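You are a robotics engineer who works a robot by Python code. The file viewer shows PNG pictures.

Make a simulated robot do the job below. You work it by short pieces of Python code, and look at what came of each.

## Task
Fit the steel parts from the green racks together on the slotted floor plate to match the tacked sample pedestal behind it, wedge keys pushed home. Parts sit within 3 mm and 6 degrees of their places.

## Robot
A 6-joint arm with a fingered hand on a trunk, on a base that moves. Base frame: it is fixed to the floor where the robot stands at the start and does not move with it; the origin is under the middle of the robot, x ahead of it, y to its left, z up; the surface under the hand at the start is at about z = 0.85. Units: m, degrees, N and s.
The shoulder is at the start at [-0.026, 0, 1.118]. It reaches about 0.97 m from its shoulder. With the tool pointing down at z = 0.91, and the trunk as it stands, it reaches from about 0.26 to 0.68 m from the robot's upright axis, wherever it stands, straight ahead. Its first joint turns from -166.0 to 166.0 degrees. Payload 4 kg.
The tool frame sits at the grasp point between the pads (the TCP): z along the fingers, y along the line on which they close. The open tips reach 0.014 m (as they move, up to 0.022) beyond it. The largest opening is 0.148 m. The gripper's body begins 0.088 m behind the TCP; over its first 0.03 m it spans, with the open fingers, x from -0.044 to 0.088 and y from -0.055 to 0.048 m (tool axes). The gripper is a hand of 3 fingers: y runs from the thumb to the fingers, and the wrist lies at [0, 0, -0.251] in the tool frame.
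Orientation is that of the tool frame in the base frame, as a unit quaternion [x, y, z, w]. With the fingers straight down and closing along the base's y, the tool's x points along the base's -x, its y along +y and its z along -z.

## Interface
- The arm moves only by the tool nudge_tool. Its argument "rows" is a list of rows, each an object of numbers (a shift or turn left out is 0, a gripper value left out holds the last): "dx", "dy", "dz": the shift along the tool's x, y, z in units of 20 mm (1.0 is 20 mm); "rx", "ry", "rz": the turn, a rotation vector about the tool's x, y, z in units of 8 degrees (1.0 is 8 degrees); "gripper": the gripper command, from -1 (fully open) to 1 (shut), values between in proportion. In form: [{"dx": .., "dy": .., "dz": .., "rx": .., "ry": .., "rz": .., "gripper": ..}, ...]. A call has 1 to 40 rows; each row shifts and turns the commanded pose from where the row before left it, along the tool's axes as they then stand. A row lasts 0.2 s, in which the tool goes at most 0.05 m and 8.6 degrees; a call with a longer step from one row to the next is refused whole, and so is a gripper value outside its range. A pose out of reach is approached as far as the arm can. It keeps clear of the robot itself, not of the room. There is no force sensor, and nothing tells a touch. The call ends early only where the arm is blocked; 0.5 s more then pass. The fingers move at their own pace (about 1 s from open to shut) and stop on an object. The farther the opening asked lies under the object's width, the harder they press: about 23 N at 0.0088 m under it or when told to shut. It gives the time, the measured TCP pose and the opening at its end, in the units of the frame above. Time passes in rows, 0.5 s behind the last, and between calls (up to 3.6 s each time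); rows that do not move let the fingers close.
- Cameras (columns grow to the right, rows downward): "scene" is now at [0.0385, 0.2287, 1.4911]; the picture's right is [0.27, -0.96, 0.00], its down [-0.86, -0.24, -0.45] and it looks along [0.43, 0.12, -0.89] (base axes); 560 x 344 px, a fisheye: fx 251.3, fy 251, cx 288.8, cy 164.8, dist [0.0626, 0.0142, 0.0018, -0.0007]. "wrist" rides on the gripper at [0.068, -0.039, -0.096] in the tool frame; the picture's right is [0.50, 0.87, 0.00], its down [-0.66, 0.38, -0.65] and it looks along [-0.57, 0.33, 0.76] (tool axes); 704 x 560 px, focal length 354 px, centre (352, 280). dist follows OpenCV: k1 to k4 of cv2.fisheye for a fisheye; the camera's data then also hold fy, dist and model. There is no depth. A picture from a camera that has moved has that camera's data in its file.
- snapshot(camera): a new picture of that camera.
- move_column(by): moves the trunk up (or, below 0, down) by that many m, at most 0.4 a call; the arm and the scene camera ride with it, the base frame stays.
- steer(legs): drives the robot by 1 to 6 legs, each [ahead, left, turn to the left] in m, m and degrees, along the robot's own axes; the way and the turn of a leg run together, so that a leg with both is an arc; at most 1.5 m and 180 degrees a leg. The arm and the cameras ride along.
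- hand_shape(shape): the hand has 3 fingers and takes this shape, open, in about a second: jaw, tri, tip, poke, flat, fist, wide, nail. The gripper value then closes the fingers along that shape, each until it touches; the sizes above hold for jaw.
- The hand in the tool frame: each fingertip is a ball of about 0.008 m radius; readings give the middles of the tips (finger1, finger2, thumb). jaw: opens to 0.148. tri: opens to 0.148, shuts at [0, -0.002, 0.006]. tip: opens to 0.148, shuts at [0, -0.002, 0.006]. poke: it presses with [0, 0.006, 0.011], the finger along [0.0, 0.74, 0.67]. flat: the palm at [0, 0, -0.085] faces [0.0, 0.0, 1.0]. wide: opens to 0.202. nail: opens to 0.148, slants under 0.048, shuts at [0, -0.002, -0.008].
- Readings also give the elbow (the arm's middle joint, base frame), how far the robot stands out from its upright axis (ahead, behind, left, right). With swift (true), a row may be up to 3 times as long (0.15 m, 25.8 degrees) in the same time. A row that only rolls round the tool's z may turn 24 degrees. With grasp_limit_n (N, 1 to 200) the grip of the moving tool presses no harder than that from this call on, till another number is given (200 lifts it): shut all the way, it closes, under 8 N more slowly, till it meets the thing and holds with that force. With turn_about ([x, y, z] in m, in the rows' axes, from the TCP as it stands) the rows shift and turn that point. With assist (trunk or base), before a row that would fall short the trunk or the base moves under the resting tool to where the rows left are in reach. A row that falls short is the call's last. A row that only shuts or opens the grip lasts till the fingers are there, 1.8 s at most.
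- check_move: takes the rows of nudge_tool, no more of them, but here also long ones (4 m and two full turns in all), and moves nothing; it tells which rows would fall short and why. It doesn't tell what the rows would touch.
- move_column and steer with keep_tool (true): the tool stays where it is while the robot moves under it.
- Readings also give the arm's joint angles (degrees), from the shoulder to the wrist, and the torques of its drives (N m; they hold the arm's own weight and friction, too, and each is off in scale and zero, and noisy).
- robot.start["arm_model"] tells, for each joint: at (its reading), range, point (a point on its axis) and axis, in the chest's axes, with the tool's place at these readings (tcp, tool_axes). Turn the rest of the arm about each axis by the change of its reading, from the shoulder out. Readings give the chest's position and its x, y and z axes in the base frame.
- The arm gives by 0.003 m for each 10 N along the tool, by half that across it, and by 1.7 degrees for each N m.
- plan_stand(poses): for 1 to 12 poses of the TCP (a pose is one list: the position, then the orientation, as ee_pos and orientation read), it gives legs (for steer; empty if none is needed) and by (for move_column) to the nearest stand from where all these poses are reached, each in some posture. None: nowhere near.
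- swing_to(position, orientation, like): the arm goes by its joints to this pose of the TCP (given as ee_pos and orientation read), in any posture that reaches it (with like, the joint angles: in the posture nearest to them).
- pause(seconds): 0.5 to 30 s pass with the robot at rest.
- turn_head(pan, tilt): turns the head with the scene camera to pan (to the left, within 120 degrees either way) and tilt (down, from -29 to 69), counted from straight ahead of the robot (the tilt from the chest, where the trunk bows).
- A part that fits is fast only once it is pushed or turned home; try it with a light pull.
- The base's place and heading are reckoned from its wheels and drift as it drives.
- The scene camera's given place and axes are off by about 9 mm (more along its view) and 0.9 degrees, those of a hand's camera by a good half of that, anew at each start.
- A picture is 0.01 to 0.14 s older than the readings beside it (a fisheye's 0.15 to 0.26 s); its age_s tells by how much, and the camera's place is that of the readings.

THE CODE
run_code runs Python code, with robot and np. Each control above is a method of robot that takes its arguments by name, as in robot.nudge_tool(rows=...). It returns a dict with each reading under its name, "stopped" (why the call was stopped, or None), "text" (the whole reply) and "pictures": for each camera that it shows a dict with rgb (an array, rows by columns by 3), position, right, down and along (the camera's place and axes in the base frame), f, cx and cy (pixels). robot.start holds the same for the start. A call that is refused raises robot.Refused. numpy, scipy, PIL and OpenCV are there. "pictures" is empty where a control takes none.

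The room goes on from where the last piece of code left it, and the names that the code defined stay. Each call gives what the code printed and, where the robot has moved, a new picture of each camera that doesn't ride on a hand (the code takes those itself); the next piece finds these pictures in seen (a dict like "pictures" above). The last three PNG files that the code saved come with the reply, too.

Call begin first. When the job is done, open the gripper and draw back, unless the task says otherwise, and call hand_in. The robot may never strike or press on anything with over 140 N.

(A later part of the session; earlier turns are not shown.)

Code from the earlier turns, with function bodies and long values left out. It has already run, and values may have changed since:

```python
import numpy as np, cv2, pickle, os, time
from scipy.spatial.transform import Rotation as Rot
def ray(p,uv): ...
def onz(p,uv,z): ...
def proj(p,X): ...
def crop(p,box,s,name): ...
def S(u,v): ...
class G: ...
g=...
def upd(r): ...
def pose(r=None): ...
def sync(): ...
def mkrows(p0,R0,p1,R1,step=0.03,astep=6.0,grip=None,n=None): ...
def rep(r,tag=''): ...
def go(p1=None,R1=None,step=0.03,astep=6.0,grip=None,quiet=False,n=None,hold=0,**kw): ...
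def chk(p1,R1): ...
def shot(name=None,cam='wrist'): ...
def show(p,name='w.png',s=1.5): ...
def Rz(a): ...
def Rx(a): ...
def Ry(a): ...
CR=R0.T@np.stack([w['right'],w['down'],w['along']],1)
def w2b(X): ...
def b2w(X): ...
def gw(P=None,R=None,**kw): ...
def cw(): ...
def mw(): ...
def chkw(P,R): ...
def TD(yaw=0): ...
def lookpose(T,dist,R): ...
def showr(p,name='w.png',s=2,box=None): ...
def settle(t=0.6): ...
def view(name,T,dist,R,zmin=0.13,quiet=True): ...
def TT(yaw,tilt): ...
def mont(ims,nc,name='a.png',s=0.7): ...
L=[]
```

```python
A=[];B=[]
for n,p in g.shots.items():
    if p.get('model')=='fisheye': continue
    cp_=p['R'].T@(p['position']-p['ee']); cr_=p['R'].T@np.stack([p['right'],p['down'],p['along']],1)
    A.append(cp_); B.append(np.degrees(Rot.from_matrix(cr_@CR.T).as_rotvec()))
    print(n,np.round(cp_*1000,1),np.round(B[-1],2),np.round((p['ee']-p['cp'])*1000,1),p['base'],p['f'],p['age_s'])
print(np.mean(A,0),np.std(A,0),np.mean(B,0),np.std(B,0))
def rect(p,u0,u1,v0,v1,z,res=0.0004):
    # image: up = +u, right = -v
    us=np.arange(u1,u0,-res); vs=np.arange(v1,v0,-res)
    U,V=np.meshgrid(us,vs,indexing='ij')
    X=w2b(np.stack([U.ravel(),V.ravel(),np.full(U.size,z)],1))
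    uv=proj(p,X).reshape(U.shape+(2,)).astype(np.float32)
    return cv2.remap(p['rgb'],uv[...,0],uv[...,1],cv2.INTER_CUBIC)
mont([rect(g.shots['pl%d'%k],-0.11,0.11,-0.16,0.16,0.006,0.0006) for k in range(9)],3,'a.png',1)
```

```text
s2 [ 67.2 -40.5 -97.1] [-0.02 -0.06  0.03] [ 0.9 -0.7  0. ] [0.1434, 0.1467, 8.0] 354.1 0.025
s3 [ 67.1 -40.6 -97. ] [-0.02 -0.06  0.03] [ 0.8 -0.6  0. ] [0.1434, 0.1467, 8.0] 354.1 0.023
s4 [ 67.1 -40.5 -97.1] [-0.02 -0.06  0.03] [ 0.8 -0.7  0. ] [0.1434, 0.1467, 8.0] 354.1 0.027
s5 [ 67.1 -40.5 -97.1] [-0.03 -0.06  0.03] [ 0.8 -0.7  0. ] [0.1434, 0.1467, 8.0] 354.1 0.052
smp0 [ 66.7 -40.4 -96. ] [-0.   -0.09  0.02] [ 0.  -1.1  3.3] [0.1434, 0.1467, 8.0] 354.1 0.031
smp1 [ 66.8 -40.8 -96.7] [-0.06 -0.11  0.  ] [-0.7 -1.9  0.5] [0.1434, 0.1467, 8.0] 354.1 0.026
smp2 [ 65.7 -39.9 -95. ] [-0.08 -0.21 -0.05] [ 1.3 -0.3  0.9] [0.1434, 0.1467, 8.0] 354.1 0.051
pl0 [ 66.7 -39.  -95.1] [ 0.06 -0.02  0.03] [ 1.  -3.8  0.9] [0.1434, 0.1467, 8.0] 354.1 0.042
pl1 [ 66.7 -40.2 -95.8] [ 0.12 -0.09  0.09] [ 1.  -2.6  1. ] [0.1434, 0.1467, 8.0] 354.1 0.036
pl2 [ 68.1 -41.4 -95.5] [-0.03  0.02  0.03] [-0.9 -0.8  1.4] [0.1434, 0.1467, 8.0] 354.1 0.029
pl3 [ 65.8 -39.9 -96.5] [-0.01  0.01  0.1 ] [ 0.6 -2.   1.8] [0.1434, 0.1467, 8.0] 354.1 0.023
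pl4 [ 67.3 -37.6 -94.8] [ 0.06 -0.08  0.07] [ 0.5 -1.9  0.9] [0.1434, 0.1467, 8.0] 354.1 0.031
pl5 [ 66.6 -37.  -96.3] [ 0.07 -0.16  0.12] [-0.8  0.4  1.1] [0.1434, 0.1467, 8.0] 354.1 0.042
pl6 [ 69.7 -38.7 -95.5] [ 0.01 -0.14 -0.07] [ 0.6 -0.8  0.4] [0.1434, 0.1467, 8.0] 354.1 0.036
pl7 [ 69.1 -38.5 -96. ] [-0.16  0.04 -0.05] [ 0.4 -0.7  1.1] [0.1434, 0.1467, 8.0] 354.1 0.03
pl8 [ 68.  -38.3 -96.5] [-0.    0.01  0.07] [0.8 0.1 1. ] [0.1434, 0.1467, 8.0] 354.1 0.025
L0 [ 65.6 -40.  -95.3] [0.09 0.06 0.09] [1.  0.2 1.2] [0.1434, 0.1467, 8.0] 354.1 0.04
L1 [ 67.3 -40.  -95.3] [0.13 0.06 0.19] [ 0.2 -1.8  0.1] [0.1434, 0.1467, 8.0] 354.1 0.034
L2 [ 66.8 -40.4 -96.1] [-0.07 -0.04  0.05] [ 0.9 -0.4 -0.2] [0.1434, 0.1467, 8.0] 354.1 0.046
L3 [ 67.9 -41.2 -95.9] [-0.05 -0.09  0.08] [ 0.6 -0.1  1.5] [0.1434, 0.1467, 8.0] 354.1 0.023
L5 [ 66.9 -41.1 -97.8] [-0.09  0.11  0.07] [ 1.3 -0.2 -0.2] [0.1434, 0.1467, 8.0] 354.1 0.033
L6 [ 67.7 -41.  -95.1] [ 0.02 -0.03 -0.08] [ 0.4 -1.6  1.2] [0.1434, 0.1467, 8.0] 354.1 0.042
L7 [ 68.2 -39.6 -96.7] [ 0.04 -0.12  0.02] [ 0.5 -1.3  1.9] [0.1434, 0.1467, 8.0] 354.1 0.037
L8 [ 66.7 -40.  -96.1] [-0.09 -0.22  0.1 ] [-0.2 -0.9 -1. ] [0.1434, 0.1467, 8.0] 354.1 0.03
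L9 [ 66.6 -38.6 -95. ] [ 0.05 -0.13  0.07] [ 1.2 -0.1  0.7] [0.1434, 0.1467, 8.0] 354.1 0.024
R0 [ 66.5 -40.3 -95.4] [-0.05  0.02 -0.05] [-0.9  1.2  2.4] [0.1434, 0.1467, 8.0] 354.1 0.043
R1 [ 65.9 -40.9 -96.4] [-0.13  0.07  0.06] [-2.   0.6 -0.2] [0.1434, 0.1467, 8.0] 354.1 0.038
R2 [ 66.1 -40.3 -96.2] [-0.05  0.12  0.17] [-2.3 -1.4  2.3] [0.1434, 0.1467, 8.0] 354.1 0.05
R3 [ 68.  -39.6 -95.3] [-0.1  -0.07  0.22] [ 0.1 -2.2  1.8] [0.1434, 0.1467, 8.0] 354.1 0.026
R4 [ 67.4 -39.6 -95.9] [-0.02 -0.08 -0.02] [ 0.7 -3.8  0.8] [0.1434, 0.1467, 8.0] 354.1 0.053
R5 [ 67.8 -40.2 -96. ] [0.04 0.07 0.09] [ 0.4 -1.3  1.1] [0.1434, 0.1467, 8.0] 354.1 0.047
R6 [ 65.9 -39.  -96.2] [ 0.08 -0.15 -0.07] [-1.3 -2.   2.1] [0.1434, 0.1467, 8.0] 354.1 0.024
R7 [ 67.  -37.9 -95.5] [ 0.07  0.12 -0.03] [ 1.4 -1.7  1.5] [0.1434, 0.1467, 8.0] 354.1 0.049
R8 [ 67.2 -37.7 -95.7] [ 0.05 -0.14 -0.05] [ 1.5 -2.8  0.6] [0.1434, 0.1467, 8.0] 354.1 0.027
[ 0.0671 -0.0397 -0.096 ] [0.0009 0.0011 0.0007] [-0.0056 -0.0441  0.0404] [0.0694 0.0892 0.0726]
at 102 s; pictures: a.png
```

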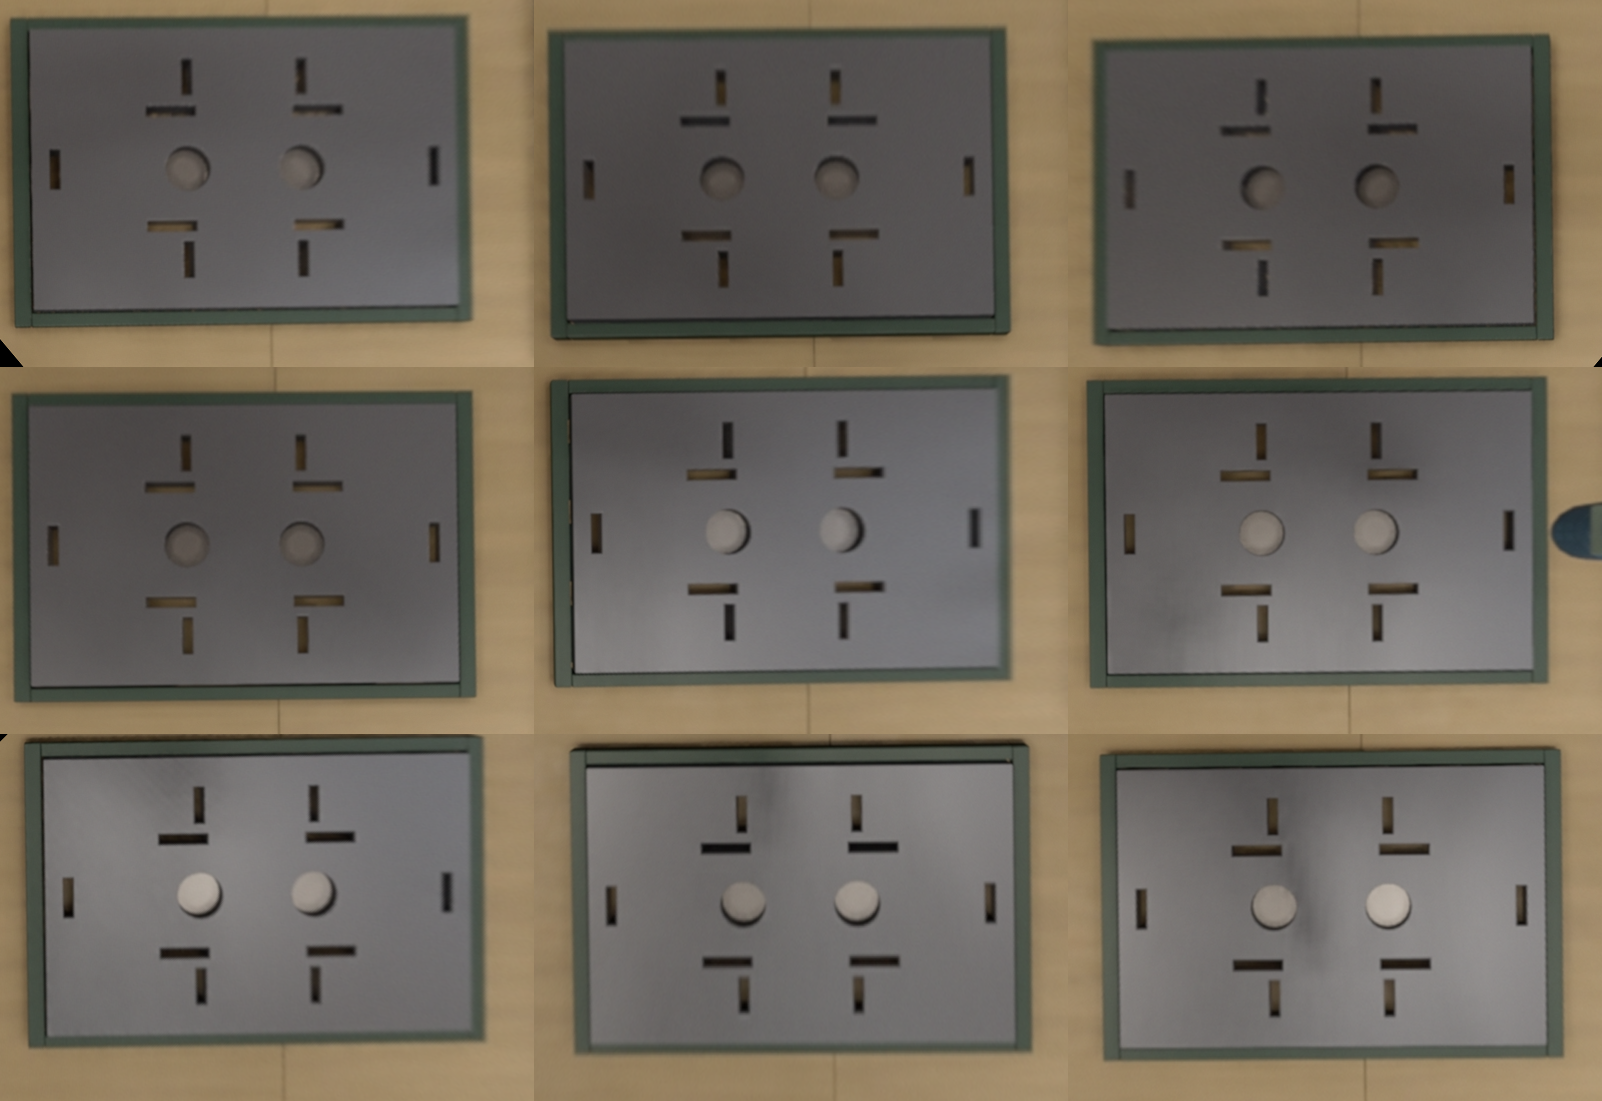

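```python
src=r'''
from scipy.optimize import least_squares
from scipy.ndimage import map_coordinates, gaussian_filter
try: g.cal
except AttributeError: g.cal=dict(t=np.zeros(3),r=np.zeros(3),f=354.1,cx=351.5,cy=279.5,k1=0.0)
def rawcam(p):
    Rc=np.stack([p['right'],p['down'],p['along']],1); U,_,Vt=np.linalg.svd(Rc); Rc=U@Vt
    return b2w(p['position']), g.W.T@Rc
def cam(p,cal=None):
    if 'fix' in p and cal is None: return p['fix']
    cal=cal or g.cal
    C,Rc=rawcam(p)
    return C+Rc@cal['t'], Rc@Rot.from_rotvec(cal['r']).as_matrix()
def pj(c,X,cal=None):
    cal=cal or g.cal
    Y=(np.atleast_2d(X)-c[0])@c[1]; n=Y[:,:2]/np.maximum(Y[:,2:],1e-4)
    n=n*(1+cal['k1']*np.minimum((n**2).sum(1,keepdims=True),3))
    return n*cal['f']+[cal['cx'],cal['cy']]
def rayw(c,uv):
    cal=g.cal; n0=(np.atleast_2d(np.array(uv,float))-[cal['cx'],cal['cy']])/cal['f']; n=n0.copy()
    for _ in range(5): n=n0/(1+cal['k1']*(n**2).sum(1,keepdims=True))
    d=np.c_[n,np.ones(len(n))]@c[1].T
    return d/np.linalg.norm(d,axis=1,keepdims=True)
def hit(c,uv,ax,val):
    d=rayw(c,uv); return c[0]+d*((val-c[0][ax])/d[:,ax])[:,None]
def tri(obs):
    A=np.zeros((3,3));b=np.zeros(3)
    for c,uv in obs:
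        d=rayw(c,uv)[0]; M=np.eye(3)-np.outer(d,d); A+=M; b+=M@c[0]
    X=np.linalg.solve(A,b)
    return X,[np.round(pj(c,X)[0]-uv,1) for c,uv in obs]
def fimg(p):
    if 'fl' not in p: p['fl']=gaussian_filter(p['rgb'].astype(np.float32),(0.6,0.6,0))
    return p['fl']
def edges(p,uv,nrm,rng=4,sig=None,tw=1.5):
    im=fimg(p); s=np.arange(-rng-0.5,rng+0.51,0.25); t=np.linspace(-tw,tw,5)
    tan=np.c_[-nrm[:,1],nrm[:,0]]
    Q=uv[:,None,None,:]+s[None,:,None,None]*nrm[:,None,None,:]+t[None,None,:,None]*tan[:,None,None,:]
    pr=np.stack([map_coordinates(im[...,k],[Q[...,1],Q[...,0]],order=1,mode='nearest').mean(2) for k in range(3)],-1)
    d=pr[:,4:]-pr[:,:-4]; m=np.sqrt((d**2).mean(-1)); ss=s[2:-2]
    m=gaussian_filter(m,(0,1.0),mode='nearest')
    pk=np.zeros_like(m,bool); pk[:,1:-1]=(m[:,1:-1]>=m[:,:-2])&(m[:,1:-1]>m[:,2:])
    sc=np.sqrt(m)*pk*np.exp(-0.5*(ss/(sig or rng*0.7))**2)
    i=np.clip(sc.argmax(1),1,len(ss)-2); k=np.arange(len(uv))
    a,b,c=m[k,i-1],m[k,i],m[k,i+1]
    off=ss[i]+0.25*np.clip(0.5*(a-c)/(a-2*b+c-1e-9),-1,1)
    ok=(sc.max(1)>0)&(uv[:,0]>rng+2)&(uv[:,0]<702-rng)&(uv[:,1]>rng+2)&(uv[:,1]<558-rng)
    return off,b*ok
def seg(a,b,n,m=0.18):
    a=np.array(a,float);b=np.array(b,float);t=np.linspace(m,1-m,n) if n>1 else np.array([0.5])
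    return a+t[:,None]*(b-a), np.tile((b-a)/np.linalg.norm(b-a),(n,1))
def cat(L): return np.vstack([l[0] for l in L]),np.vstack([l[1] for l in L])
def rectE(cu,cv,lu,lv,z,nu,nv):
    L=[]
    for s in (-1,1):
        L.append(seg([cu-lu/2,cv+s*lv/2,z],[cu+lu/2,cv+s*lv/2,z],nu))
        L.append(seg([cu+s*lu/2,cv-lv/2,z],[cu+s*lu/2,cv+lv/2,z],nv))
    return cat(L)
def circE(cu,cv,r,z,n=16):
    a=np.arange(n)*2*np.pi/n
    return np.c_[cu+r*np.cos(a),cv+r*np.sin(a),np.full(n,z)],np.c_[-np.sin(a),np.cos(a),np.zeros(n)]
def nrmls(c,X,T):
    uv=pj(c,X); t=pj(c,X+1e-4*T)-uv; t/=np.linalg.norm(t,axis=1,keepdims=True)+1e-12
    return uv,np.c_[t[:,1],-t[:,0]]
def dcam(c,x): return c[0]+x[:3], Rot.from_rotvec(x[3:6]).as_matrix()@c[1]
def rectw(p,u0,u1,v0,v1,z,res=0.0004,c=None):
    us=np.arange(u1,u0,-res); vs=np.arange(v1,v0,-res)
    U,V=np.meshgrid(us,vs,indexing='ij')
    uv=pj(c or cam(p),np.stack([U.ravel(),V.ravel(),np.full(U.size,z)],1)).reshape(U.shape+(2,)).astype(np.float32)
    return cv2.remap(p['rgb'],uv[...,0],uv[...,1],cv2.INTER_CUBIC)
def mont(ims,nc,name='a.png',s=0.7):
    ims=list(ims)
    while len(ims)%nc: ims.append(np.zeros_like(ims[0]))
    show(np.vstack([np.hstack(ims[i:i+nc]) for i in range(0,len(ims),nc)]),name,s)
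'''
open('h5.py','w').write(src); exec(src)
def plateE(d):
    wu,wv,wl,ww,gu,gv,gl,gw_,lv,ll,lw,pv,pr=d; L=[]
    for s in (-1,1):
        for t in (-1,1):
            L.append(rectE(s*wu,t*wv,ww,wl,0,1,5)); L.append(rectE(s*gu,t*gv,gl,gw_,0,4,1))
        L.append(rectE(0,s*lv,ll,lw,0,5,1)); L.append(circE(0,s*pv,pr,0,12))
    return cat(L)
d0=np.array([34.2,44.3,30,6,54.6,34.3,22,6,114.3,24,6,34.2,13.5])/1000
# initial per-view: circle centres read off the rectified montage
cen=[((188,168),(301,167)),((722-534,179),(836-534,178)),((1262-1068,187),(1377-1068,186)),((187,545-367),(301,544-367)),((728-534,531-367),(842-534,529-367)),((1262-1068,533-367),(1376-1068,531-367)),((199,893-734),(313,892-734)),((743-534,904-734),(857-534,903-734)),((1274-1068,907-734),(1388-1068,905-734))]
cams=[]
for k in range(9):
    m=np.mean(cen[k],0); o=np.array([0.11-m[1]*0.0006,0.16-m[0]*0.0006,0.006])
    C,Rc=rawcam(g.shots['pl%d'%k]); Rm=Rz(-0.7)
    cams.append((Rm@(C-o),Rm@Rc))
def fitview(p,c,X,T,rngs=(4,3,2,2),thr=3):
    for rng in rngs:
        uv,n=nrmls(c,X,T); off,st=edges(p,uv,n,rng); ok=st>thr; tg=uv+off[:,None]*n
        f=lambda x:((pj(dcam(c,x),X)-tg)*n).sum(1)[ok]
        s=least_squares(f,np.zeros(6),loss='soft_l1',f_scale=0.3,x_scale=[1e-3]*3+[3e-3]*3); c=dcam(c,s.x)
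    return c,s.fun,(tg,n,ok)
X,T=plateE(d0); obs=[]
for k in range(9):
    cams[k],res,o=fitview(g.shots['pl%d'%k],cams[k],X,T); obs.append(o); print(k,len(res),np.std(res).round(2),np.median(abs(res)).round(2),cams[k][0])
```

```text
0 129 0.36 0.2 [-0.1305  0.1379  0.2245]
1 130 0.3 0.21 [-0.1996 -0.0112  0.2267]
2 132 0.37 0.19 [-0.1294 -0.161   0.2265]
3 133 0.32 0.21 [-0.097  -0.0127  0.2532]
4 135 0.36 0.2 [-0.005   0.1861  0.2245]
5 136 0.49 0.29 [-0.007   0.0653  0.2586]
6 136 0.34 0.21 [0.1308 0.1301 0.2264]
7 136 0.37 0.19 [ 0.1904 -0.0086  0.2274]
8 136 0.46 0.22 [ 0.0885 -0.0075  0.2535]
at 102 s; pictures: none, as the robot has not moved
```

```python
PS=[g.shots['pl%d'%k] for k in range(9)]
def unpack(x):
    d=x[:13]; cal=dict(t=x[13:16],r=x[16:19],f=x[19],cx=x[20],cy=x[21],k1=x[22]); pl=x[23:27]; dv=x[27:].reshape(-1,6)
    return d,cal,pl,dv
def camP(p,cal,pl,dv):
    c=dcam(cam(p,cal),dv); Rm=Rz(-pl[3]); return (Rm@(c[0]-pl[:3]),Rm@c[1])
def resid(x,sp=0.0005,sa=0.001):
    d,cal,pl,dv=unpack(x); X,T=plateE(d); R=[]
    for k,p in enumerate(PS):
        tg,n,ok=obs[k]; R.append(((pj(camP(p,cal,pl,dv[k]),X,cal)-tg)*n).sum(1)[ok]/0.3)
    R.append((dv/np.array([sp]*3+[sa]*3)).ravel())
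    R.append([(cal['f']-354.1)/3,(cal['cx']-351.5)/1,(cal['cy']-279.5)/1,cal['k1']/0.02])
    return np.concatenate(R)
x=np.r_[d0,np.zeros(6),354.1,351.5,279.5,0,0.0035,0.0136,0.006,0.7,np.zeros(54)]
xs=np.r_[[1e-3]*13,[1e-3]*6,1,1,1,0.01,[1e-3]*3,0.1,[1e-3]*54]
for it in range(3):
    s=least_squares(resid,x,loss='soft_l1' if it else 'linear',x_scale=xs); x=s.x
    d,cal,pl,dv=unpack(x); X,T=plateE(d); g.cal=cal
    for k,p in enumerate(PS):
        uv,n=nrmls(camP(p,cal,pl,dv[k]),X,T); off,st=edges(p,uv,n,2); obs[k]=(uv+off[:,None]*n,n,st>3)
print(np.round(d*1000,2),cal,pl); print(np.round(dv*1000,2)); print(np.std(s.fun)*0.3)
sd=np.sqrt(np.diag(np.linalg.inv(s.jac.T@s.jac))); print(sd[13:27])
```

```text
[ 34.84  44.81  30.06   6.28  55.34  34.87  22.05   6.16 115.39  23.98   6.28  34.81  13.71] {'t': array([-0.0046, -0.0002, -0.0025]), 'r': array([-0.005 , -0.0077, -0.0007]), 'f': np.float64(354.5956950957156), 'cx': np.float64(351.3623313431371), 'cy': np.float64(279.8321930961498), 'k1': np.float64(0.004166334338449104)} [0.0055 0.0075 0.0054 0.5671]
[[-0.39 -0.05 -0.65 -0.18  0.09 -1.12]
 [-0.33  0.61 -0.23  0.51 -0.09 -0.04]
 [ 0.68  0.18  0.12 -0.06 -0.12 -0.31]
 [ 0.05 -0.07 -0.49 -0.02  0.03  0.4 ]
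 [-0.2   0.53  0.12  0.49  0.31 -0.21]
 [ 0.3  -0.3   0.4  -0.21 -0.22  1.44]
 [-1.72 -0.85  0.45 -0.37 -0.07 -0.58]
 [ 0.2   0.4   0.11  0.75  0.46  0.23]
 [ 0.5  -0.79 -0.03 -1.56 -0.65  0.09]]
0.3159113513971065
[0.0008 0.0009 0.0062 0.0023 0.0024 0.0033 1.2344 0.4189 0.7876 0.0072 0.0003 0.0003 0.0015 0.2302]
at 102 s; pictures: none, as the robot has not moved
```

```python
g.PL=pl.copy(); g.d=d.copy()
gw([0.05,-0.1,0.2],TD(-90),step=0.04,astep=8,quiet=True)
gw([0.0,0.0,0.15],TD(-90),step=0.04,astep=8,quiet=True)
seq=[([0,0.02,0.07],-90),([0,0.02,0.04],-90),([0.002,0.02,0.04],-90),([0.004,0.02,0.04],-90),([0.002,0.02,0.04],-90),([0.002,0.022,0.04],-90),([0.002,0.024,0.04],-90),([0.002,0.022,0.04],-90),([0.002,0.022,0.038],-90),([0.002,0.022,0.04],-90),
([0.0,0.05,0.06],-135),([0.02,0.03,0.06],-180),([0.04,0.0,0.06],-225),([0.03,-0.03,0.08],-255),([0.03,0.02,0.1],-180),([0,0.06,0.1],-110),([-0.04,0.02,0.06],-45),([-0.04,-0.02,0.06],0),([-0.02,-0.03,0.06],45),([-0.02,-0.03,0.1],70),([-0.04,-0.02,0.1],0)]
names=[]
for i,(P,y) in enumerate(seq):
    R=TD(y); t=chkw(P,R)
    if not t.startswith('every'): print(i,t); continue
    gw(P,R,quiet=True,astep=8); settle(1.0); shot('c%d'%i); names.append('c%d'%i); rep(g.last,i)
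mont([g.shots[n]['rgb'] for n in names[:2]+names[10:20]],4,'a.png',0.55)
```

```text
0 t107 pos [0.5079 0.2192 0.9203] err mm [ 0.7 -1.6  0.3] deg [-0.5 -0.  -0.1] w 0.2014 
1 t108 pos [0.5061 0.2182 0.891 ] err mm [-1.1 -2.6  1. ] deg [-0.5 -0.  -0.1] w 0.2014 
2 t110 pos [0.5086 0.2192 0.891 ] err mm [-0.6 -1.9  1. ] deg [-0.5 -0.  -0.1] w 0.2014 
3 t111 pos [0.5098 0.2185 0.8918] err mm [-1.4 -2.9  1.8] deg [-0.5 -0.  -0.1] w 0.2014 
4 t113 pos [0.5104 0.2182 0.8915] err mm [ 1.2 -2.9  1.5] deg [-0.5 -0.  -0.1] w 0.2014 
5 t114 pos [0.5101 0.2196 0.8915] err mm [ 1.2 -3.5  1.5] deg [-0.5 -0.  -0.1] w 0.2014 
6 t116 pos [0.509  0.2229 0.891 ] err mm [ 0.4 -2.1  1. ] deg [-0.5 -0.  -0.1] w 0.2014 
7 t117 pos [0.5087 0.2209 0.8927] err mm [-0.2 -2.2  2.7] deg [-0.5 -0.  -0.1] w 0.2014 
8 t119 pos [0.5087 0.2222 0.8892] err mm [-0.2 -0.9  1.2] deg [-0.5 -0.  -0.1] w 0.2014 
9 t120 pos [0.5092 0.222  0.8909] err mm [ 0.3 -1.1  0.9] deg [-0.5 -0.  -0.1] w 0.2014 
10 t123 pos [0.5035 0.2504 0.9103] err mm [ 0.5 -0.1  0.3] deg [-0.2 -0.1  0.1] w 0.2014 
11 t126 pos [0.5265 0.2335 0.9105] err mm [0.9 0.  0.5] deg [0.1 0.2 0.3] w 0.2014 
12 t128 pos [0.5502 0.2055 0.9115] err mm [ 0.6 -1.1  1.5] deg [0.  0.  0.2] w 0.2014 
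13 t130 pos [0.5447 0.1745 0.9318] err mm [ 0.8 -1.   1.8] deg [-0.2  0.1  0. ] w 0.2014 
14 t134 pos [0.5383 0.2246 0.9502] err mm [ 1.4 -0.4  0.2] deg [ 0.1 -0.1  0. ] w 0.2014 
15 t137 pos [0.5014 0.2602 0.9515] err mm [-0.2 -0.2  1.5] deg [-0.1  0.1  0.1] w 0.2014 
16 t140 pos [0.4676 0.2128 0.9114] err mm [-0.  -2.4  1.4] deg [-0.1  0.1  0. ] w 0.2014 
17 t143 pos [0.4741 0.1756 0.9102] err mm [ 0.9 -0.   0.2] deg [-0.   0.1 -0.1] w 0.2014 
18 t146 pos [0.4938 0.1675 0.9101] err mm [-0.6 -1.   0.1] deg [ 0.  0. -0.] w 0.2014 
19 t148 pos [0.4943 0.1668 0.9513] err mm [-0.1 -1.7  1.3] deg [-0.  -0.2 -0.3] w 0.2014 
20 t151 pos [0.4751 0.1739 0.9516] err mm [ 1.9 -1.7  1.6] deg [-0.1 -0.  -0.1] w 0.2014
at 151 s; pictures: scene, a.png
```

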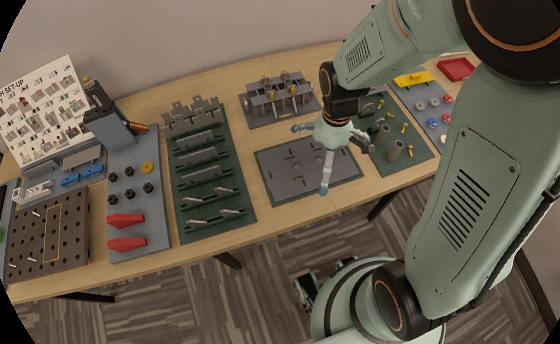

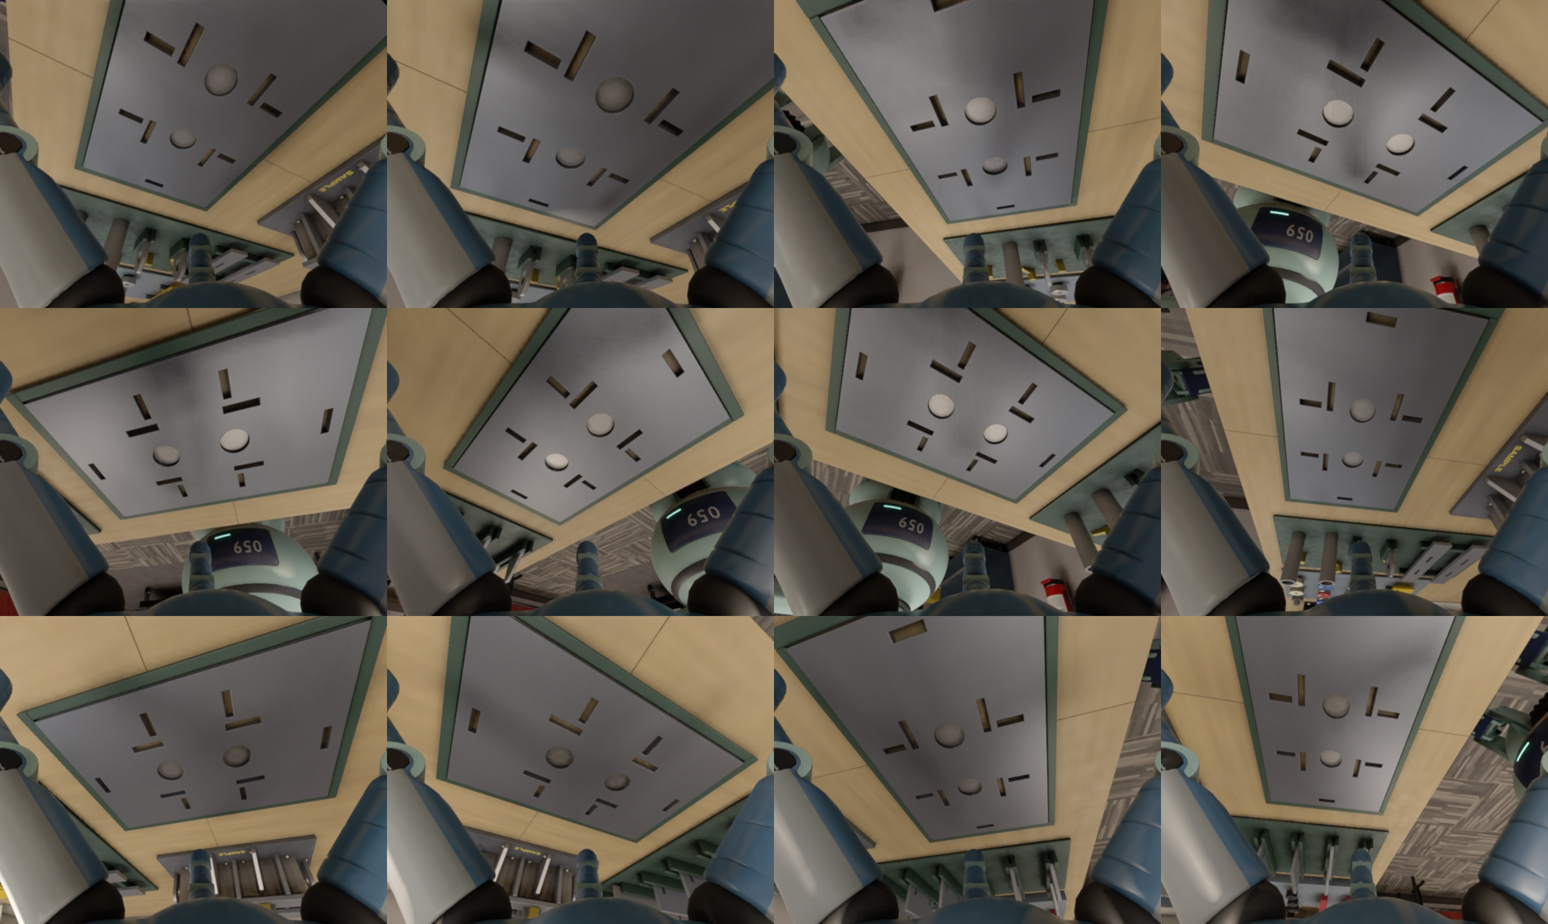

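```python
X,T=plateE(d)
for n in names:
    p=g.shots[n]; c=camP(p,cal,pl,np.zeros(6)); c,res,o=fitview(p,c,X,T,(5,4,3,2,2)); PS.append(p); obs.append(o)
    print(n,len(res),np.std(res).round(2),end=' | ')
x=np.r_[x,np.zeros(6*len(names))]; xs=np.r_[xs,[1e-3]*(6*len(names))]
from scipy.sparse import lil_matrix
def BA(x,its=2,**kw):
    for it in range(its):
        s=least_squares(resid,x,loss='soft_l1',x_scale=xs,kwargs=kw,max_nfev=12); x=s.x
        d,cal,pl,dv=unpack(x); X,T=plateE(d); g.cal=cal
        for k,p in enumerate(PS):
            uv,n=nrmls(camP(p,cal,pl,dv[k]),X,T); off,st=edges(p,uv,n,2); obs[k]=(uv+off[:,None]*n,n,st>3)
    return x,s
t0=time.time(); x,s=BA(x); print(time.time()-t0)
d,cal,pl,dv=unpack(x)
print(np.round(d*1000,2),cal,pl); print(np.std(dv*1000,0)); print(np.std(s.fun)*0.3)
sd=np.sqrt(np.diag(np.linalg.inv(s.jac.T@s.jac))); print(sd[13:27])
CPm=np.array([0.068,-0.039,-0.096]); 
for k,p in enumerate(PS):
    c=dcam(cam(p,cal),dv[k]); cr=rawcam(p)
    Rt=c[1]@Rot.from_rotvec(cal['r']).as_matrix().T@CR.T
    tcp=c[0]-Rt@(CPm+CR@cal['t'])
    print(k,'vis-cmd',np.round((tcp-b2w(p['cp']))*1000,1),np.round(np.degrees(Rot.from_matrix(Rt@(g.W.T@p['cR']).T).as_rotvec()),2),'vis-ee',np.round((tcp-b2w(p['ee']))*1000,1),'dv',np.round(dv[k]*1000,1))
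```

```text
c0 118 0.47 | c1 119 0.52 | c2 119 0.53 | c3 119 0.56 | c4 119 0.55 | c5 119 0.54 | c6 119 0.53 | c7 119 0.53 | c8 119 0.53 | c9 120 0.55 | c10 127 0.4 | c11 136 0.48 | c12 136 0.36 | c13 136 0.46 | c14 136 0.4 | c15 134 0.39 | c16 132 0.29 | c17 134 0.29 | c18 130 0.4 | c19 120 0.38 | c20 134 0.33 | 36.8225257396698
[ 34.99  45.04  30.52   6.69  55.65  35.08  22.46   6.46 116.06  24.27   6.4   35.    13.77] {'t': array([-0.0051,  0.0007, -0.0042]), 'r': array([-0.0027, -0.0054, -0.0037]), 'f': np.float64(353.05933200453353), 'cx': np.float64(351.4517646463953), 'cy': np.float64(279.6102248830845), 'k1': np.float64(0.0019619785827086965)} [0.0056 0.0077 0.0069 0.7608]
[0.7204 0.6362 0.7427 0.5233 0.4892 0.852 ]
0.33733831076999227
[0.0004 0.0007 0.001  0.002  0.0017 0.002  0.8854 0.1609 0.7093 0.0019 0.0002 0.0002 0.0012 0.1501]
0 vis-cmd [ 0.4 -5.6 -0.2] [-0.3   0.1   0.03] vis-ee [-0.1 -1.7 -1. ] dv [-0.1 -0.3 -0.2 -0.5 -0.5 -1.4]
1 vis-cmd [ 1.4 -4.2  0.8] [-0.19  0.07 -0.12] vis-ee [ 0.9 -1.4 -0.2] dv [ 0.2  0.5 -0.1  0.6 -1.1 -0.2]
2 vis-cmd [ 0.9 -2.6  1.5] [ 0.17 -0.11 -0.18] vis-ee [ 1.9 -1.9  0.2] dv [ 1.1  0.4  0.6  0.4 -0.6 -0.6]
3 vis-cmd [ 2.2 -4.1  1.4] [-0.22  0.17  0.29] vis-ee [ 1.8 -2.1 -0.4] dv [ 0.3  0.  -0.3 -0.4 -0.3  0.4]
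4 vis-cmd [ 0.6 -2.9  0.3] [-0.21  0.16  0.04] vis-ee [ 0.4 -1.  -0.6] dv [-0.1  0.4  0.5 -0.3  0.2 -0.6]
5 vis-cmd [ 0.3 -2.1  1.1] [-0.32 -0.04 -0.14] vis-ee [ 1.1 -2.6  0. ] dv [ 0.4 -0.2  0.6 -0.4 -0.1  1.6]
6 vis-cmd [ 0.1 -1.8  1. ] [-0.07 -0.08 -0.02] vis-ee [-0.4 -0.9  0.6] dv [-1.9 -0.9  0.9 -0.9  0.1 -0.8]
7 vis-cmd [ 0.8 -1.4  1.5] [-0.01  0.08 -0.1 ] vis-ee [ 0.4 -0.7  0.5] dv [-0.1  0.6  0.4  0.6  1.2 -0.1]
8 vis-cmd [ 0.9 -1.5  1.5] [-0.04  0.13 -0.19] vis-ee [ 0.2 -1.4  0.5] dv [ 0.6 -0.7  0.1 -1.1 -0.4 -0.1]
9 vis-cmd [ 0.2 -3.2  0.8] [-0.34  0.03 -0.08] vis-ee [-0.2 -1.5  0.5] dv [ 0.1  0.2 -0.6  0.9 -0.   1.7]
10 vis-cmd [-1.4 -4.   1. ] [-0.37  0.03 -0.07] vis-ee [ 0.  -1.6  0. ] dv [-1.6 -0.8  0.4  0.9  0.  -1.6]
11 vis-cmd [-0.8 -3.9  1. ] [-0.35  0.02 -0.07] vis-ee [ 0.1 -2.1 -0. ] dv [-0.9  0.7 -0.8  0.3  0.2  0.4]
12 vis-cmd [-0.6 -3.6  0.9] [-0.38 -0.01 -0.07] vis-ee [ 1.2 -1.  -0.9] dv [-1.   0.1  1.7  0.4  1.1  0.4]
13 vis-cmd [ 0.2 -4.2  1. ] [-0.35  0.06 -0.08] vis-ee [-0.6 -1.2 -0.5] dv [ 0.2 -1.5 -0.3  0.  -0.2 -0. ]
14 vis-cmd [ 0.8 -4.4  0.9] [-0.35  0.03 -0.07] vis-ee [ 0.1 -0.8 -0.6] dv [-0.7  0.1 -0.2  0.4  0.4 -0.1]
15 vis-cmd [ 0.2 -3.4  0.9] [-0.34  0.02 -0.07] vis-ee [ 0.1 -1.3 -0.1] dv [ 0.3 -0.3 -0.4 -0.3  0.3  1.1]
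16 vis-cmd [-0.5 -3.4  1.9] [-0.34  0.03 -0.07] vis-ee [ 0.  -1.3 -0.8] dv [ 0.9 -0.7 -0.4 -0.3  0.1  0.9]
17 vis-cmd [ 0.  -3.5  1.2] [-0.37  0.06 -0.09] vis-ee [ 0.4 -2.7  0. ] dv [-0.3  0.   1.1  0.6 -0.4 -0.1]
18 vis-cmd [-0.  -3.6  0.8] [-0.35  0.03 -0.07] vis-ee [-0.2 -2.5 -0.1] dv [-0.6 -0.3 -0.2  0.   0.3 -0.1]
19 vis-cmd [ 0.4 -2.1  1. ] [-0.24  0.01  0.13] vis-ee [-0.1 -1.9  0.7] dv [ 0.4  0.9 -0.   0.9  0.6 -0.1]
20 vis-cmd [ 0.9 -1.8  0.9] [0.07 0.2  0.21] vis-ee [ 0.1 -1.7  0.4] dv [ 0.4 -0.5 -0.9  0.2  0.2  0.2]
21 vis-cmd [ 0.7 -1.4  0.9] [-0.04  0.18  0.06] vis-ee [ 0.3 -0.3 -0.6] dv [ 1.1  0.1 -0.9 -0.3 -0.4  1. ]
22 vis-cmd [ 1.6 -2.   1.3] [-0.17  0.18 -0.16] vis-ee [ 0.9 -0.9 -0.5] dv [ 0.   0.2  0.1 -0.  -0.7  0.8]
23 vis-cmd [ 1.2 -2.   0.8] [ 0.2   0.12 -0.05] vis-ee [-0.1 -1.4  0.6] dv [-0.3 -1.  -0.8 -0.1  0.   0. ]
24 vis-cmd [-0.2 -2.4  1.4] [-0.13  0.12  0.06] vis-ee [ 0.1 -2.2 -0.1] dv [ 0.5  0.9  0.1  0.3  0.3 -1.2]
25 vis-cmd [ 1.  -3.8  1.5] [-0.16 -0.01 -0.1 ] vis-ee [ 1.4 -1.4  0.1] dv [-0.8  0.6  1.3  0.8 -0.5  0.8]
26 vis-cmd [ 1.3 -2.6  0.7] [ 0.04  0.11 -0.17] vis-ee [ 0.4 -2.4  0.5] dv [-0.7  1.1  0.8  0.6  0.3  0.1]
27 vis-cmd [ 1.1 -3.2  1.7] [-0.   -0.06 -0.07] vis-ee [ 1.8 -2.3  1.6] dv [-0.3  0.7 -0.4  0.5  0.3 -0.9]
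28 vis-cmd [ 1.  -2.7  1.9] [-0.01 -0.26 -0.36] vis-ee [ 1.3 -1.   0.6] dv [ 0.1 -0.5  0.7  0.4 -0.3 -0.1]
29 vis-cmd [ 2.3 -3.1  1.7] [-0.05 -0.11 -0.03] vis-ee [ 0.6 -1.1  0.1] dv [ 0.9 -0.5 -1.8 -0.5  0.3 -1.9]
at 151 s; pictures: none, as the robot has not moved
```

```python
g.cal=cal; g.d=d.copy()
for k,p in enumerate(PS):
    c=dcam(cam(p,cal),dv[k]); Rm=Rz(-pl[3]); p['fix']=(Rm@(c[0]-pl[:3]),Rm@c[1])
g.O=w2b(pl[:3]); g.W=g.W@Rz(pl[3]); print(g.O,np.degrees(np.arctan2(g.W[1,0],g.W[0,0])))
g.HT=CPm+CR@cal['t']; g.HR=CR@Rot.from_rotvec(cal['r']).as_matrix(); print(g.HT,g.HR)
def U(x,y): return np.array([622-x/2.5-0.5,460-y/2.5-0.5])
def M(x,y): return np.array([703-(x%704),559-(y%560)],float)
c=lambda n:cam(g.shots[n])
def T3(tag,*o):
    X,r=tri([(c(n),uv) for n,uv in o]); print(tag,np.round(X*1000,1),r); return X
T3('webA TL',('L2',U(255,392)),('L1',U(338,123)),('L5',M(890,103)),('L3',M(247,189)))
T3('webA TR',('L2',U(968,392)),('L1',U(899,123)),('L5',M(1174,103)),('L3',M(432,347)))
T3('webB TR',('L2',U(916,280)),('L1',U(870,39)),('L3',M(498,298)))
T3('rib3 TL',('L2',U(360,585)),('L1',U(441,250)),('L5',M(949,190)))
T3('rib3 TR',('L2',U(844,583)),('L1',U(793,250)),('L5',M(1114,190)),('L3',M(289,369)))
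T3('rib2 TL',('L2',U(258,872)),('L1',U(401,402)),('L5',M(942,284)),('L0',U(479,131)))
T3('rib2 TR',('L2',U(905,867)),('L1',U(819,400)),('L5',M(1120,283)),('L0',U(777,130)))
T3('rib1 TL',('L1',U(345,619)),('L5',M(932,396)),('L0',U(452,238)),('L8',M(247,176)))
T3('rib1 TR',('L1',U(857,615)),('L5',M(1127,394)),('L0',U(797,236)),('L8',M(410,176)))
T3('g21',('L1',U(216,972)),('L0',U(390,386)),('L8',M(229,270)))
T3('g22',('L1',U(750,960)),('L0',U(721,383)),('L8',M(371,269)))
T3('g11',('L0',U(334,591)),('L8',M(219,377)))
T3('g12',('L0',U(737,586)),('L8',M(370,376)))
T3('matL FL',('L0',U(178,828)),('L8',M(178,422)))
T3('matL FR',('L0',U(1053,815)),('L8',M(483,419)))
T3('torch',('L2',U(181,390)),('L1',U(257,134)),('L3',M(270,175)))
T3('cap1 FL',('R2',U(285,597)),('R1',U(375,328)),('R4',M(912,233)))
T3('cap1 FR',('R2',U(953,595)),('R1',U(892,326)),('R4',M(1153,232)))
T3('cap1 BR',('R2',U(929,498)),('R1',U(877,267)),('R4',M(1149,195)))
T3('cap2 FL',('R2',U(347,405)),('R1',U(412,208)),('R4',M(922,155)))
T3('cap2 FR',('R2',U(904,403)),('R1',U(862,207)),('R4',M(1145,154)))
T3('pipe1',('R0',U(379,579)),('R6',M(927,979)),('R5',M(87,838)))
T3('pipe2',('R0',U(397,381)),('R6',M(923,863)),('R5',M(176,792)),('R1',U(263,748)))
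T3('lug1 hole',('R0',U(521,381)),('R1',U(470,643)))
T3('lug2 hole',('R0',U(535,258)),('R1',U(497,441)),('R2',U(431,841)))
T3('key1 head',('R0',U(722,667)),('R6',M(1070,955)))
T3('key2 head',('R0',U(819,450)),('R1',U(863,736)),('R4',M(1124,451)))
T3('key3 head',('R0',U(712,340)),('R1',U(722,554)),('R4',M(1071,365)))
T3('key4 head',('R0',U(732,246)),('R1',U(747,409)),('R4',M(1084,286)),('R2',U(768,738)))
T3('matR FL',('R0',U(221,901)),('R6',M(888,1032)))
```

```text
[0.5145 0.2094 0.8569] 8.760753983744829
[ 0.0674 -0.0445 -0.0996] [[ 0.4998 -0.6527 -0.5694]
 [ 0.8661  0.3811  0.3236]
 [ 0.0058 -0.6549  0.7556]]
webA TL [238.6 399.1  62.8] [array([-1.1, -1.3]), array([0.3, 0.9]), array([ 0.1, -1.5]), array([-0.4,  1.2])]
webA TR [239.6 199.7  62.7] [array([-1. , -0.8]), array([-0.6,  1.2]), array([ 2.2, -0.6]), array([-0.6, -0.2])]
webB TR [301.8 199.4  62.6] [array([-2. , -2.9]), array([-1. , -1.1]), array([0.5, 7. ])]
rib3 TL [176.2 355.6  53.6] [array([-1.1, -0. ]), array([0.9, 0.2]), array([-0.2, -0.2])]
rib3 TR [174.  244.3  55.5] [array([-1.4, -0.9]), array([-0.2,  0.9]), array([ 1.3, -1.1]), array([-0.9,  1. ])]
rib2 TL [109.2 355.   55.2] [array([-1. , -0.5]), array([0.3, 1.4]), array([ 0.2, -0.4]), array([ 0.1, -0.5])]
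rib2 TR [109.  244.6  55.5] [array([-1.1, -0.7]), array([0.1, 1.7]), array([ 2. , -0.3]), array([-1. , -0.7])]
rib1 TL [ 43. 355.  56.] [array([1.4, 0.2]), array([-0.1,  0. ]), array([ 0.1, -0.1]), array([-1.1, -0.1])]
rib1 TR [ 42.6 244.9  56.4] [array([0.1, 0.8]), array([ 2.4, -0.4]), array([-0.8, -0.3]), array([-1.1,  0.2])]
g21 [-22.8 361.8  55.3] [array([ 2.6, -0.6]), array([-0.4, -0.4]), array([-1.1,  0.6])]
g22 [-22.9 273.3  56. ] [array([ 1. , -0.9]), array([-0. , -0.1]), array([-0.7,  0.6])]
g11 [-87.7 361.6  57.2] [array([0.6, 0. ]), array([-0.6,  0.1])]
g12 [-88.  274.7  58. ] [array([2.4, 0. ]), array([-2.3, -0.1])]
matL FL [-117.4  408.9   -2.7] [array([-0.1,  0. ]), array([ 0.1, -0. ])]
matL FR [-117.6  191.9   -3.2] [array([-0., -0.]), array([0., 0.])]
torch [287.6 452.   29.9] [array([ 0. , -0.3]), array([-0.4, -0.3]), array([0.1, 0.6])]
cap1 FL [ 183.7 -198.9   13.3] [array([0.6, 0.8]), array([-0.5, -0.3]), array([ 0.1, -0.4])]
cap1 FR [ 181.6 -401.3   15.7] [array([1.1, 1.3]), array([-1.1, -0. ]), array([ 0.4, -1.1])]
cap1 BR [ 217.  -400.9   17.2] [array([0.9, 0.6]), array([-1. ,  0.1]), array([ 0.5, -0.6])]
cap2 FL [ 261.2 -199.9   16. ] [array([1.2, 0.1]), array([-0.7, -0.2]), array([-0.3,  0.1])]
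cap2 FR [ 259.9 -400.9   17.5] [array([0.3, 0.5]), array([-0.9,  0. ]), array([ 0.9, -0.5])]
pipe1 [ -75.6 -244.3   82.1] [array([-0.1, -0.6]), array([-0.4,  1.5]), array([1.1, 0.1])]
pipe2 [ -11.7 -236.1   81.2] [array([ 0.2, -1.2]), array([-0.5, -0.1]), array([0.4, 0.9]), array([-0.9,  1.3])]
lug1 hole [  33.5 -260.4   37.1] [array([-0.3, -0.1]), array([0.4, 0.1])]
lug2 hole [ 105.  -259.5   35.2] [array([-0.8, -0.1]), array([-1.1, -0.2]), array([2.8, 0.2])]
key1 head [ -67.3 -325.    21.3] [array([-0., -0.]), array([0., 0.])]
key2 head [  16.3 -363.9   18.2] [array([-0.1, -0.4]), array([-0.5,  0.9]), array([ 0.6, -0.3])]
key3 head [  73.7 -329.1   18.6] [array([-0.3, -0.2]), array([-0.4,  0.4]), array([ 0.8, -0.1])]
key4 head [ 134.7 -341.    18.7] [array([-0.6,  0. ]), array([-0.7,  0.2]), array([0.6, 0.4]), array([ 1.2, -0.7])]
matR FL [-120.3 -190.8   -2.1] [array([-0.,  0.]), array([ 0., -0.])]
at 151 s; pictures: none, as the robot has not moved
```

```python
src=r'''
def rectp(p,o,ax,ay,w,h,res=0.0002,c=None,grid=0.01,gain=1.0):
    """picture of the plane through o, right=ax over w=(a0,a1), up=ay over h=(b0,b1)"""
    a=np.arange(w[0],w[1],res); b=np.arange(h[1],h[0],-res); A,B=np.meshgrid(a,b)
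    X=np.array(o,float)+A.reshape(-1,1)*np.array(ax,float)+B.reshape(-1,1)*np.array(ay,float)
    uv=pj(c or cam(p),X).reshape(A.shape+(2,)).astype(np.float32)
    im=cv2.remap(p['rgb'],uv[...,0],uv[...,1],cv2.INTER_CUBIC); im=np.clip(im*gain,0,255).astype(np.uint8)
    if grid:
        for t in np.arange(np.ceil(w[0]/grid),w[1]/grid):
            xx=int(round((t*grid-w[0])/res))
            for s in np.arange(np.ceil(h[0]/grid),h[1]/grid):
                yy=int(round((h[1]-s*grid)/res)); cv2.circle(im,(xx,yy),1,(255,0,0) if (t==0 or s==0) else (0,255,255),-1)
    return im
'''
open('h6.py','w').write(src); exec(src)
S_=g.shots
ims=[rectp(S_['L2'],[0.239,0.3,0],[0,-1,0],[0,0,1],(-0.11,0.11),(-0.01,0.105),0.00016,gain=1.6),
     rectp(S_['L2'],[0.304,0.3,0],[0,-1,0],[0,0,1],(-0.11,0.11),(0.02,0.105),0.00016,gain=1.6)]
show(np.vstack(ims),'a.png',1)
ims=[rectp(S_['L2'],[0.175,0.3,0],[0,-1,0],[0,0,1],(-0.08,0.08),(-0.01,0.065),0.00016,gain=1.8),
     rectp(S_['L0'],[-0.0225,0.3,0],[0,-1,0],[0,0,1],(-0.08,0.08),(-0.01,0.065),0.00016,gain=1.8),
     rectp(S_['R0'],[0.1035,-0.26,0],[0,-1,0],[0,0,1],(-0.08,0.08),(-0.01,0.065),0.00016,gain=1.8)]
show(np.vstack(ims),'b.png',1)
ims=[rectp(S_[n],[0.24,-0.3,0.016],[0,-1,0],[1,0,0],(-0.11,0.11),(-0.07,0.07),0.0002,gain=1.5) for n in ('R2','R4')]
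show(np.vstack(ims),'c.png',1)
```

```text
at 151 s; pictures: a.png, b.png, c.png
```

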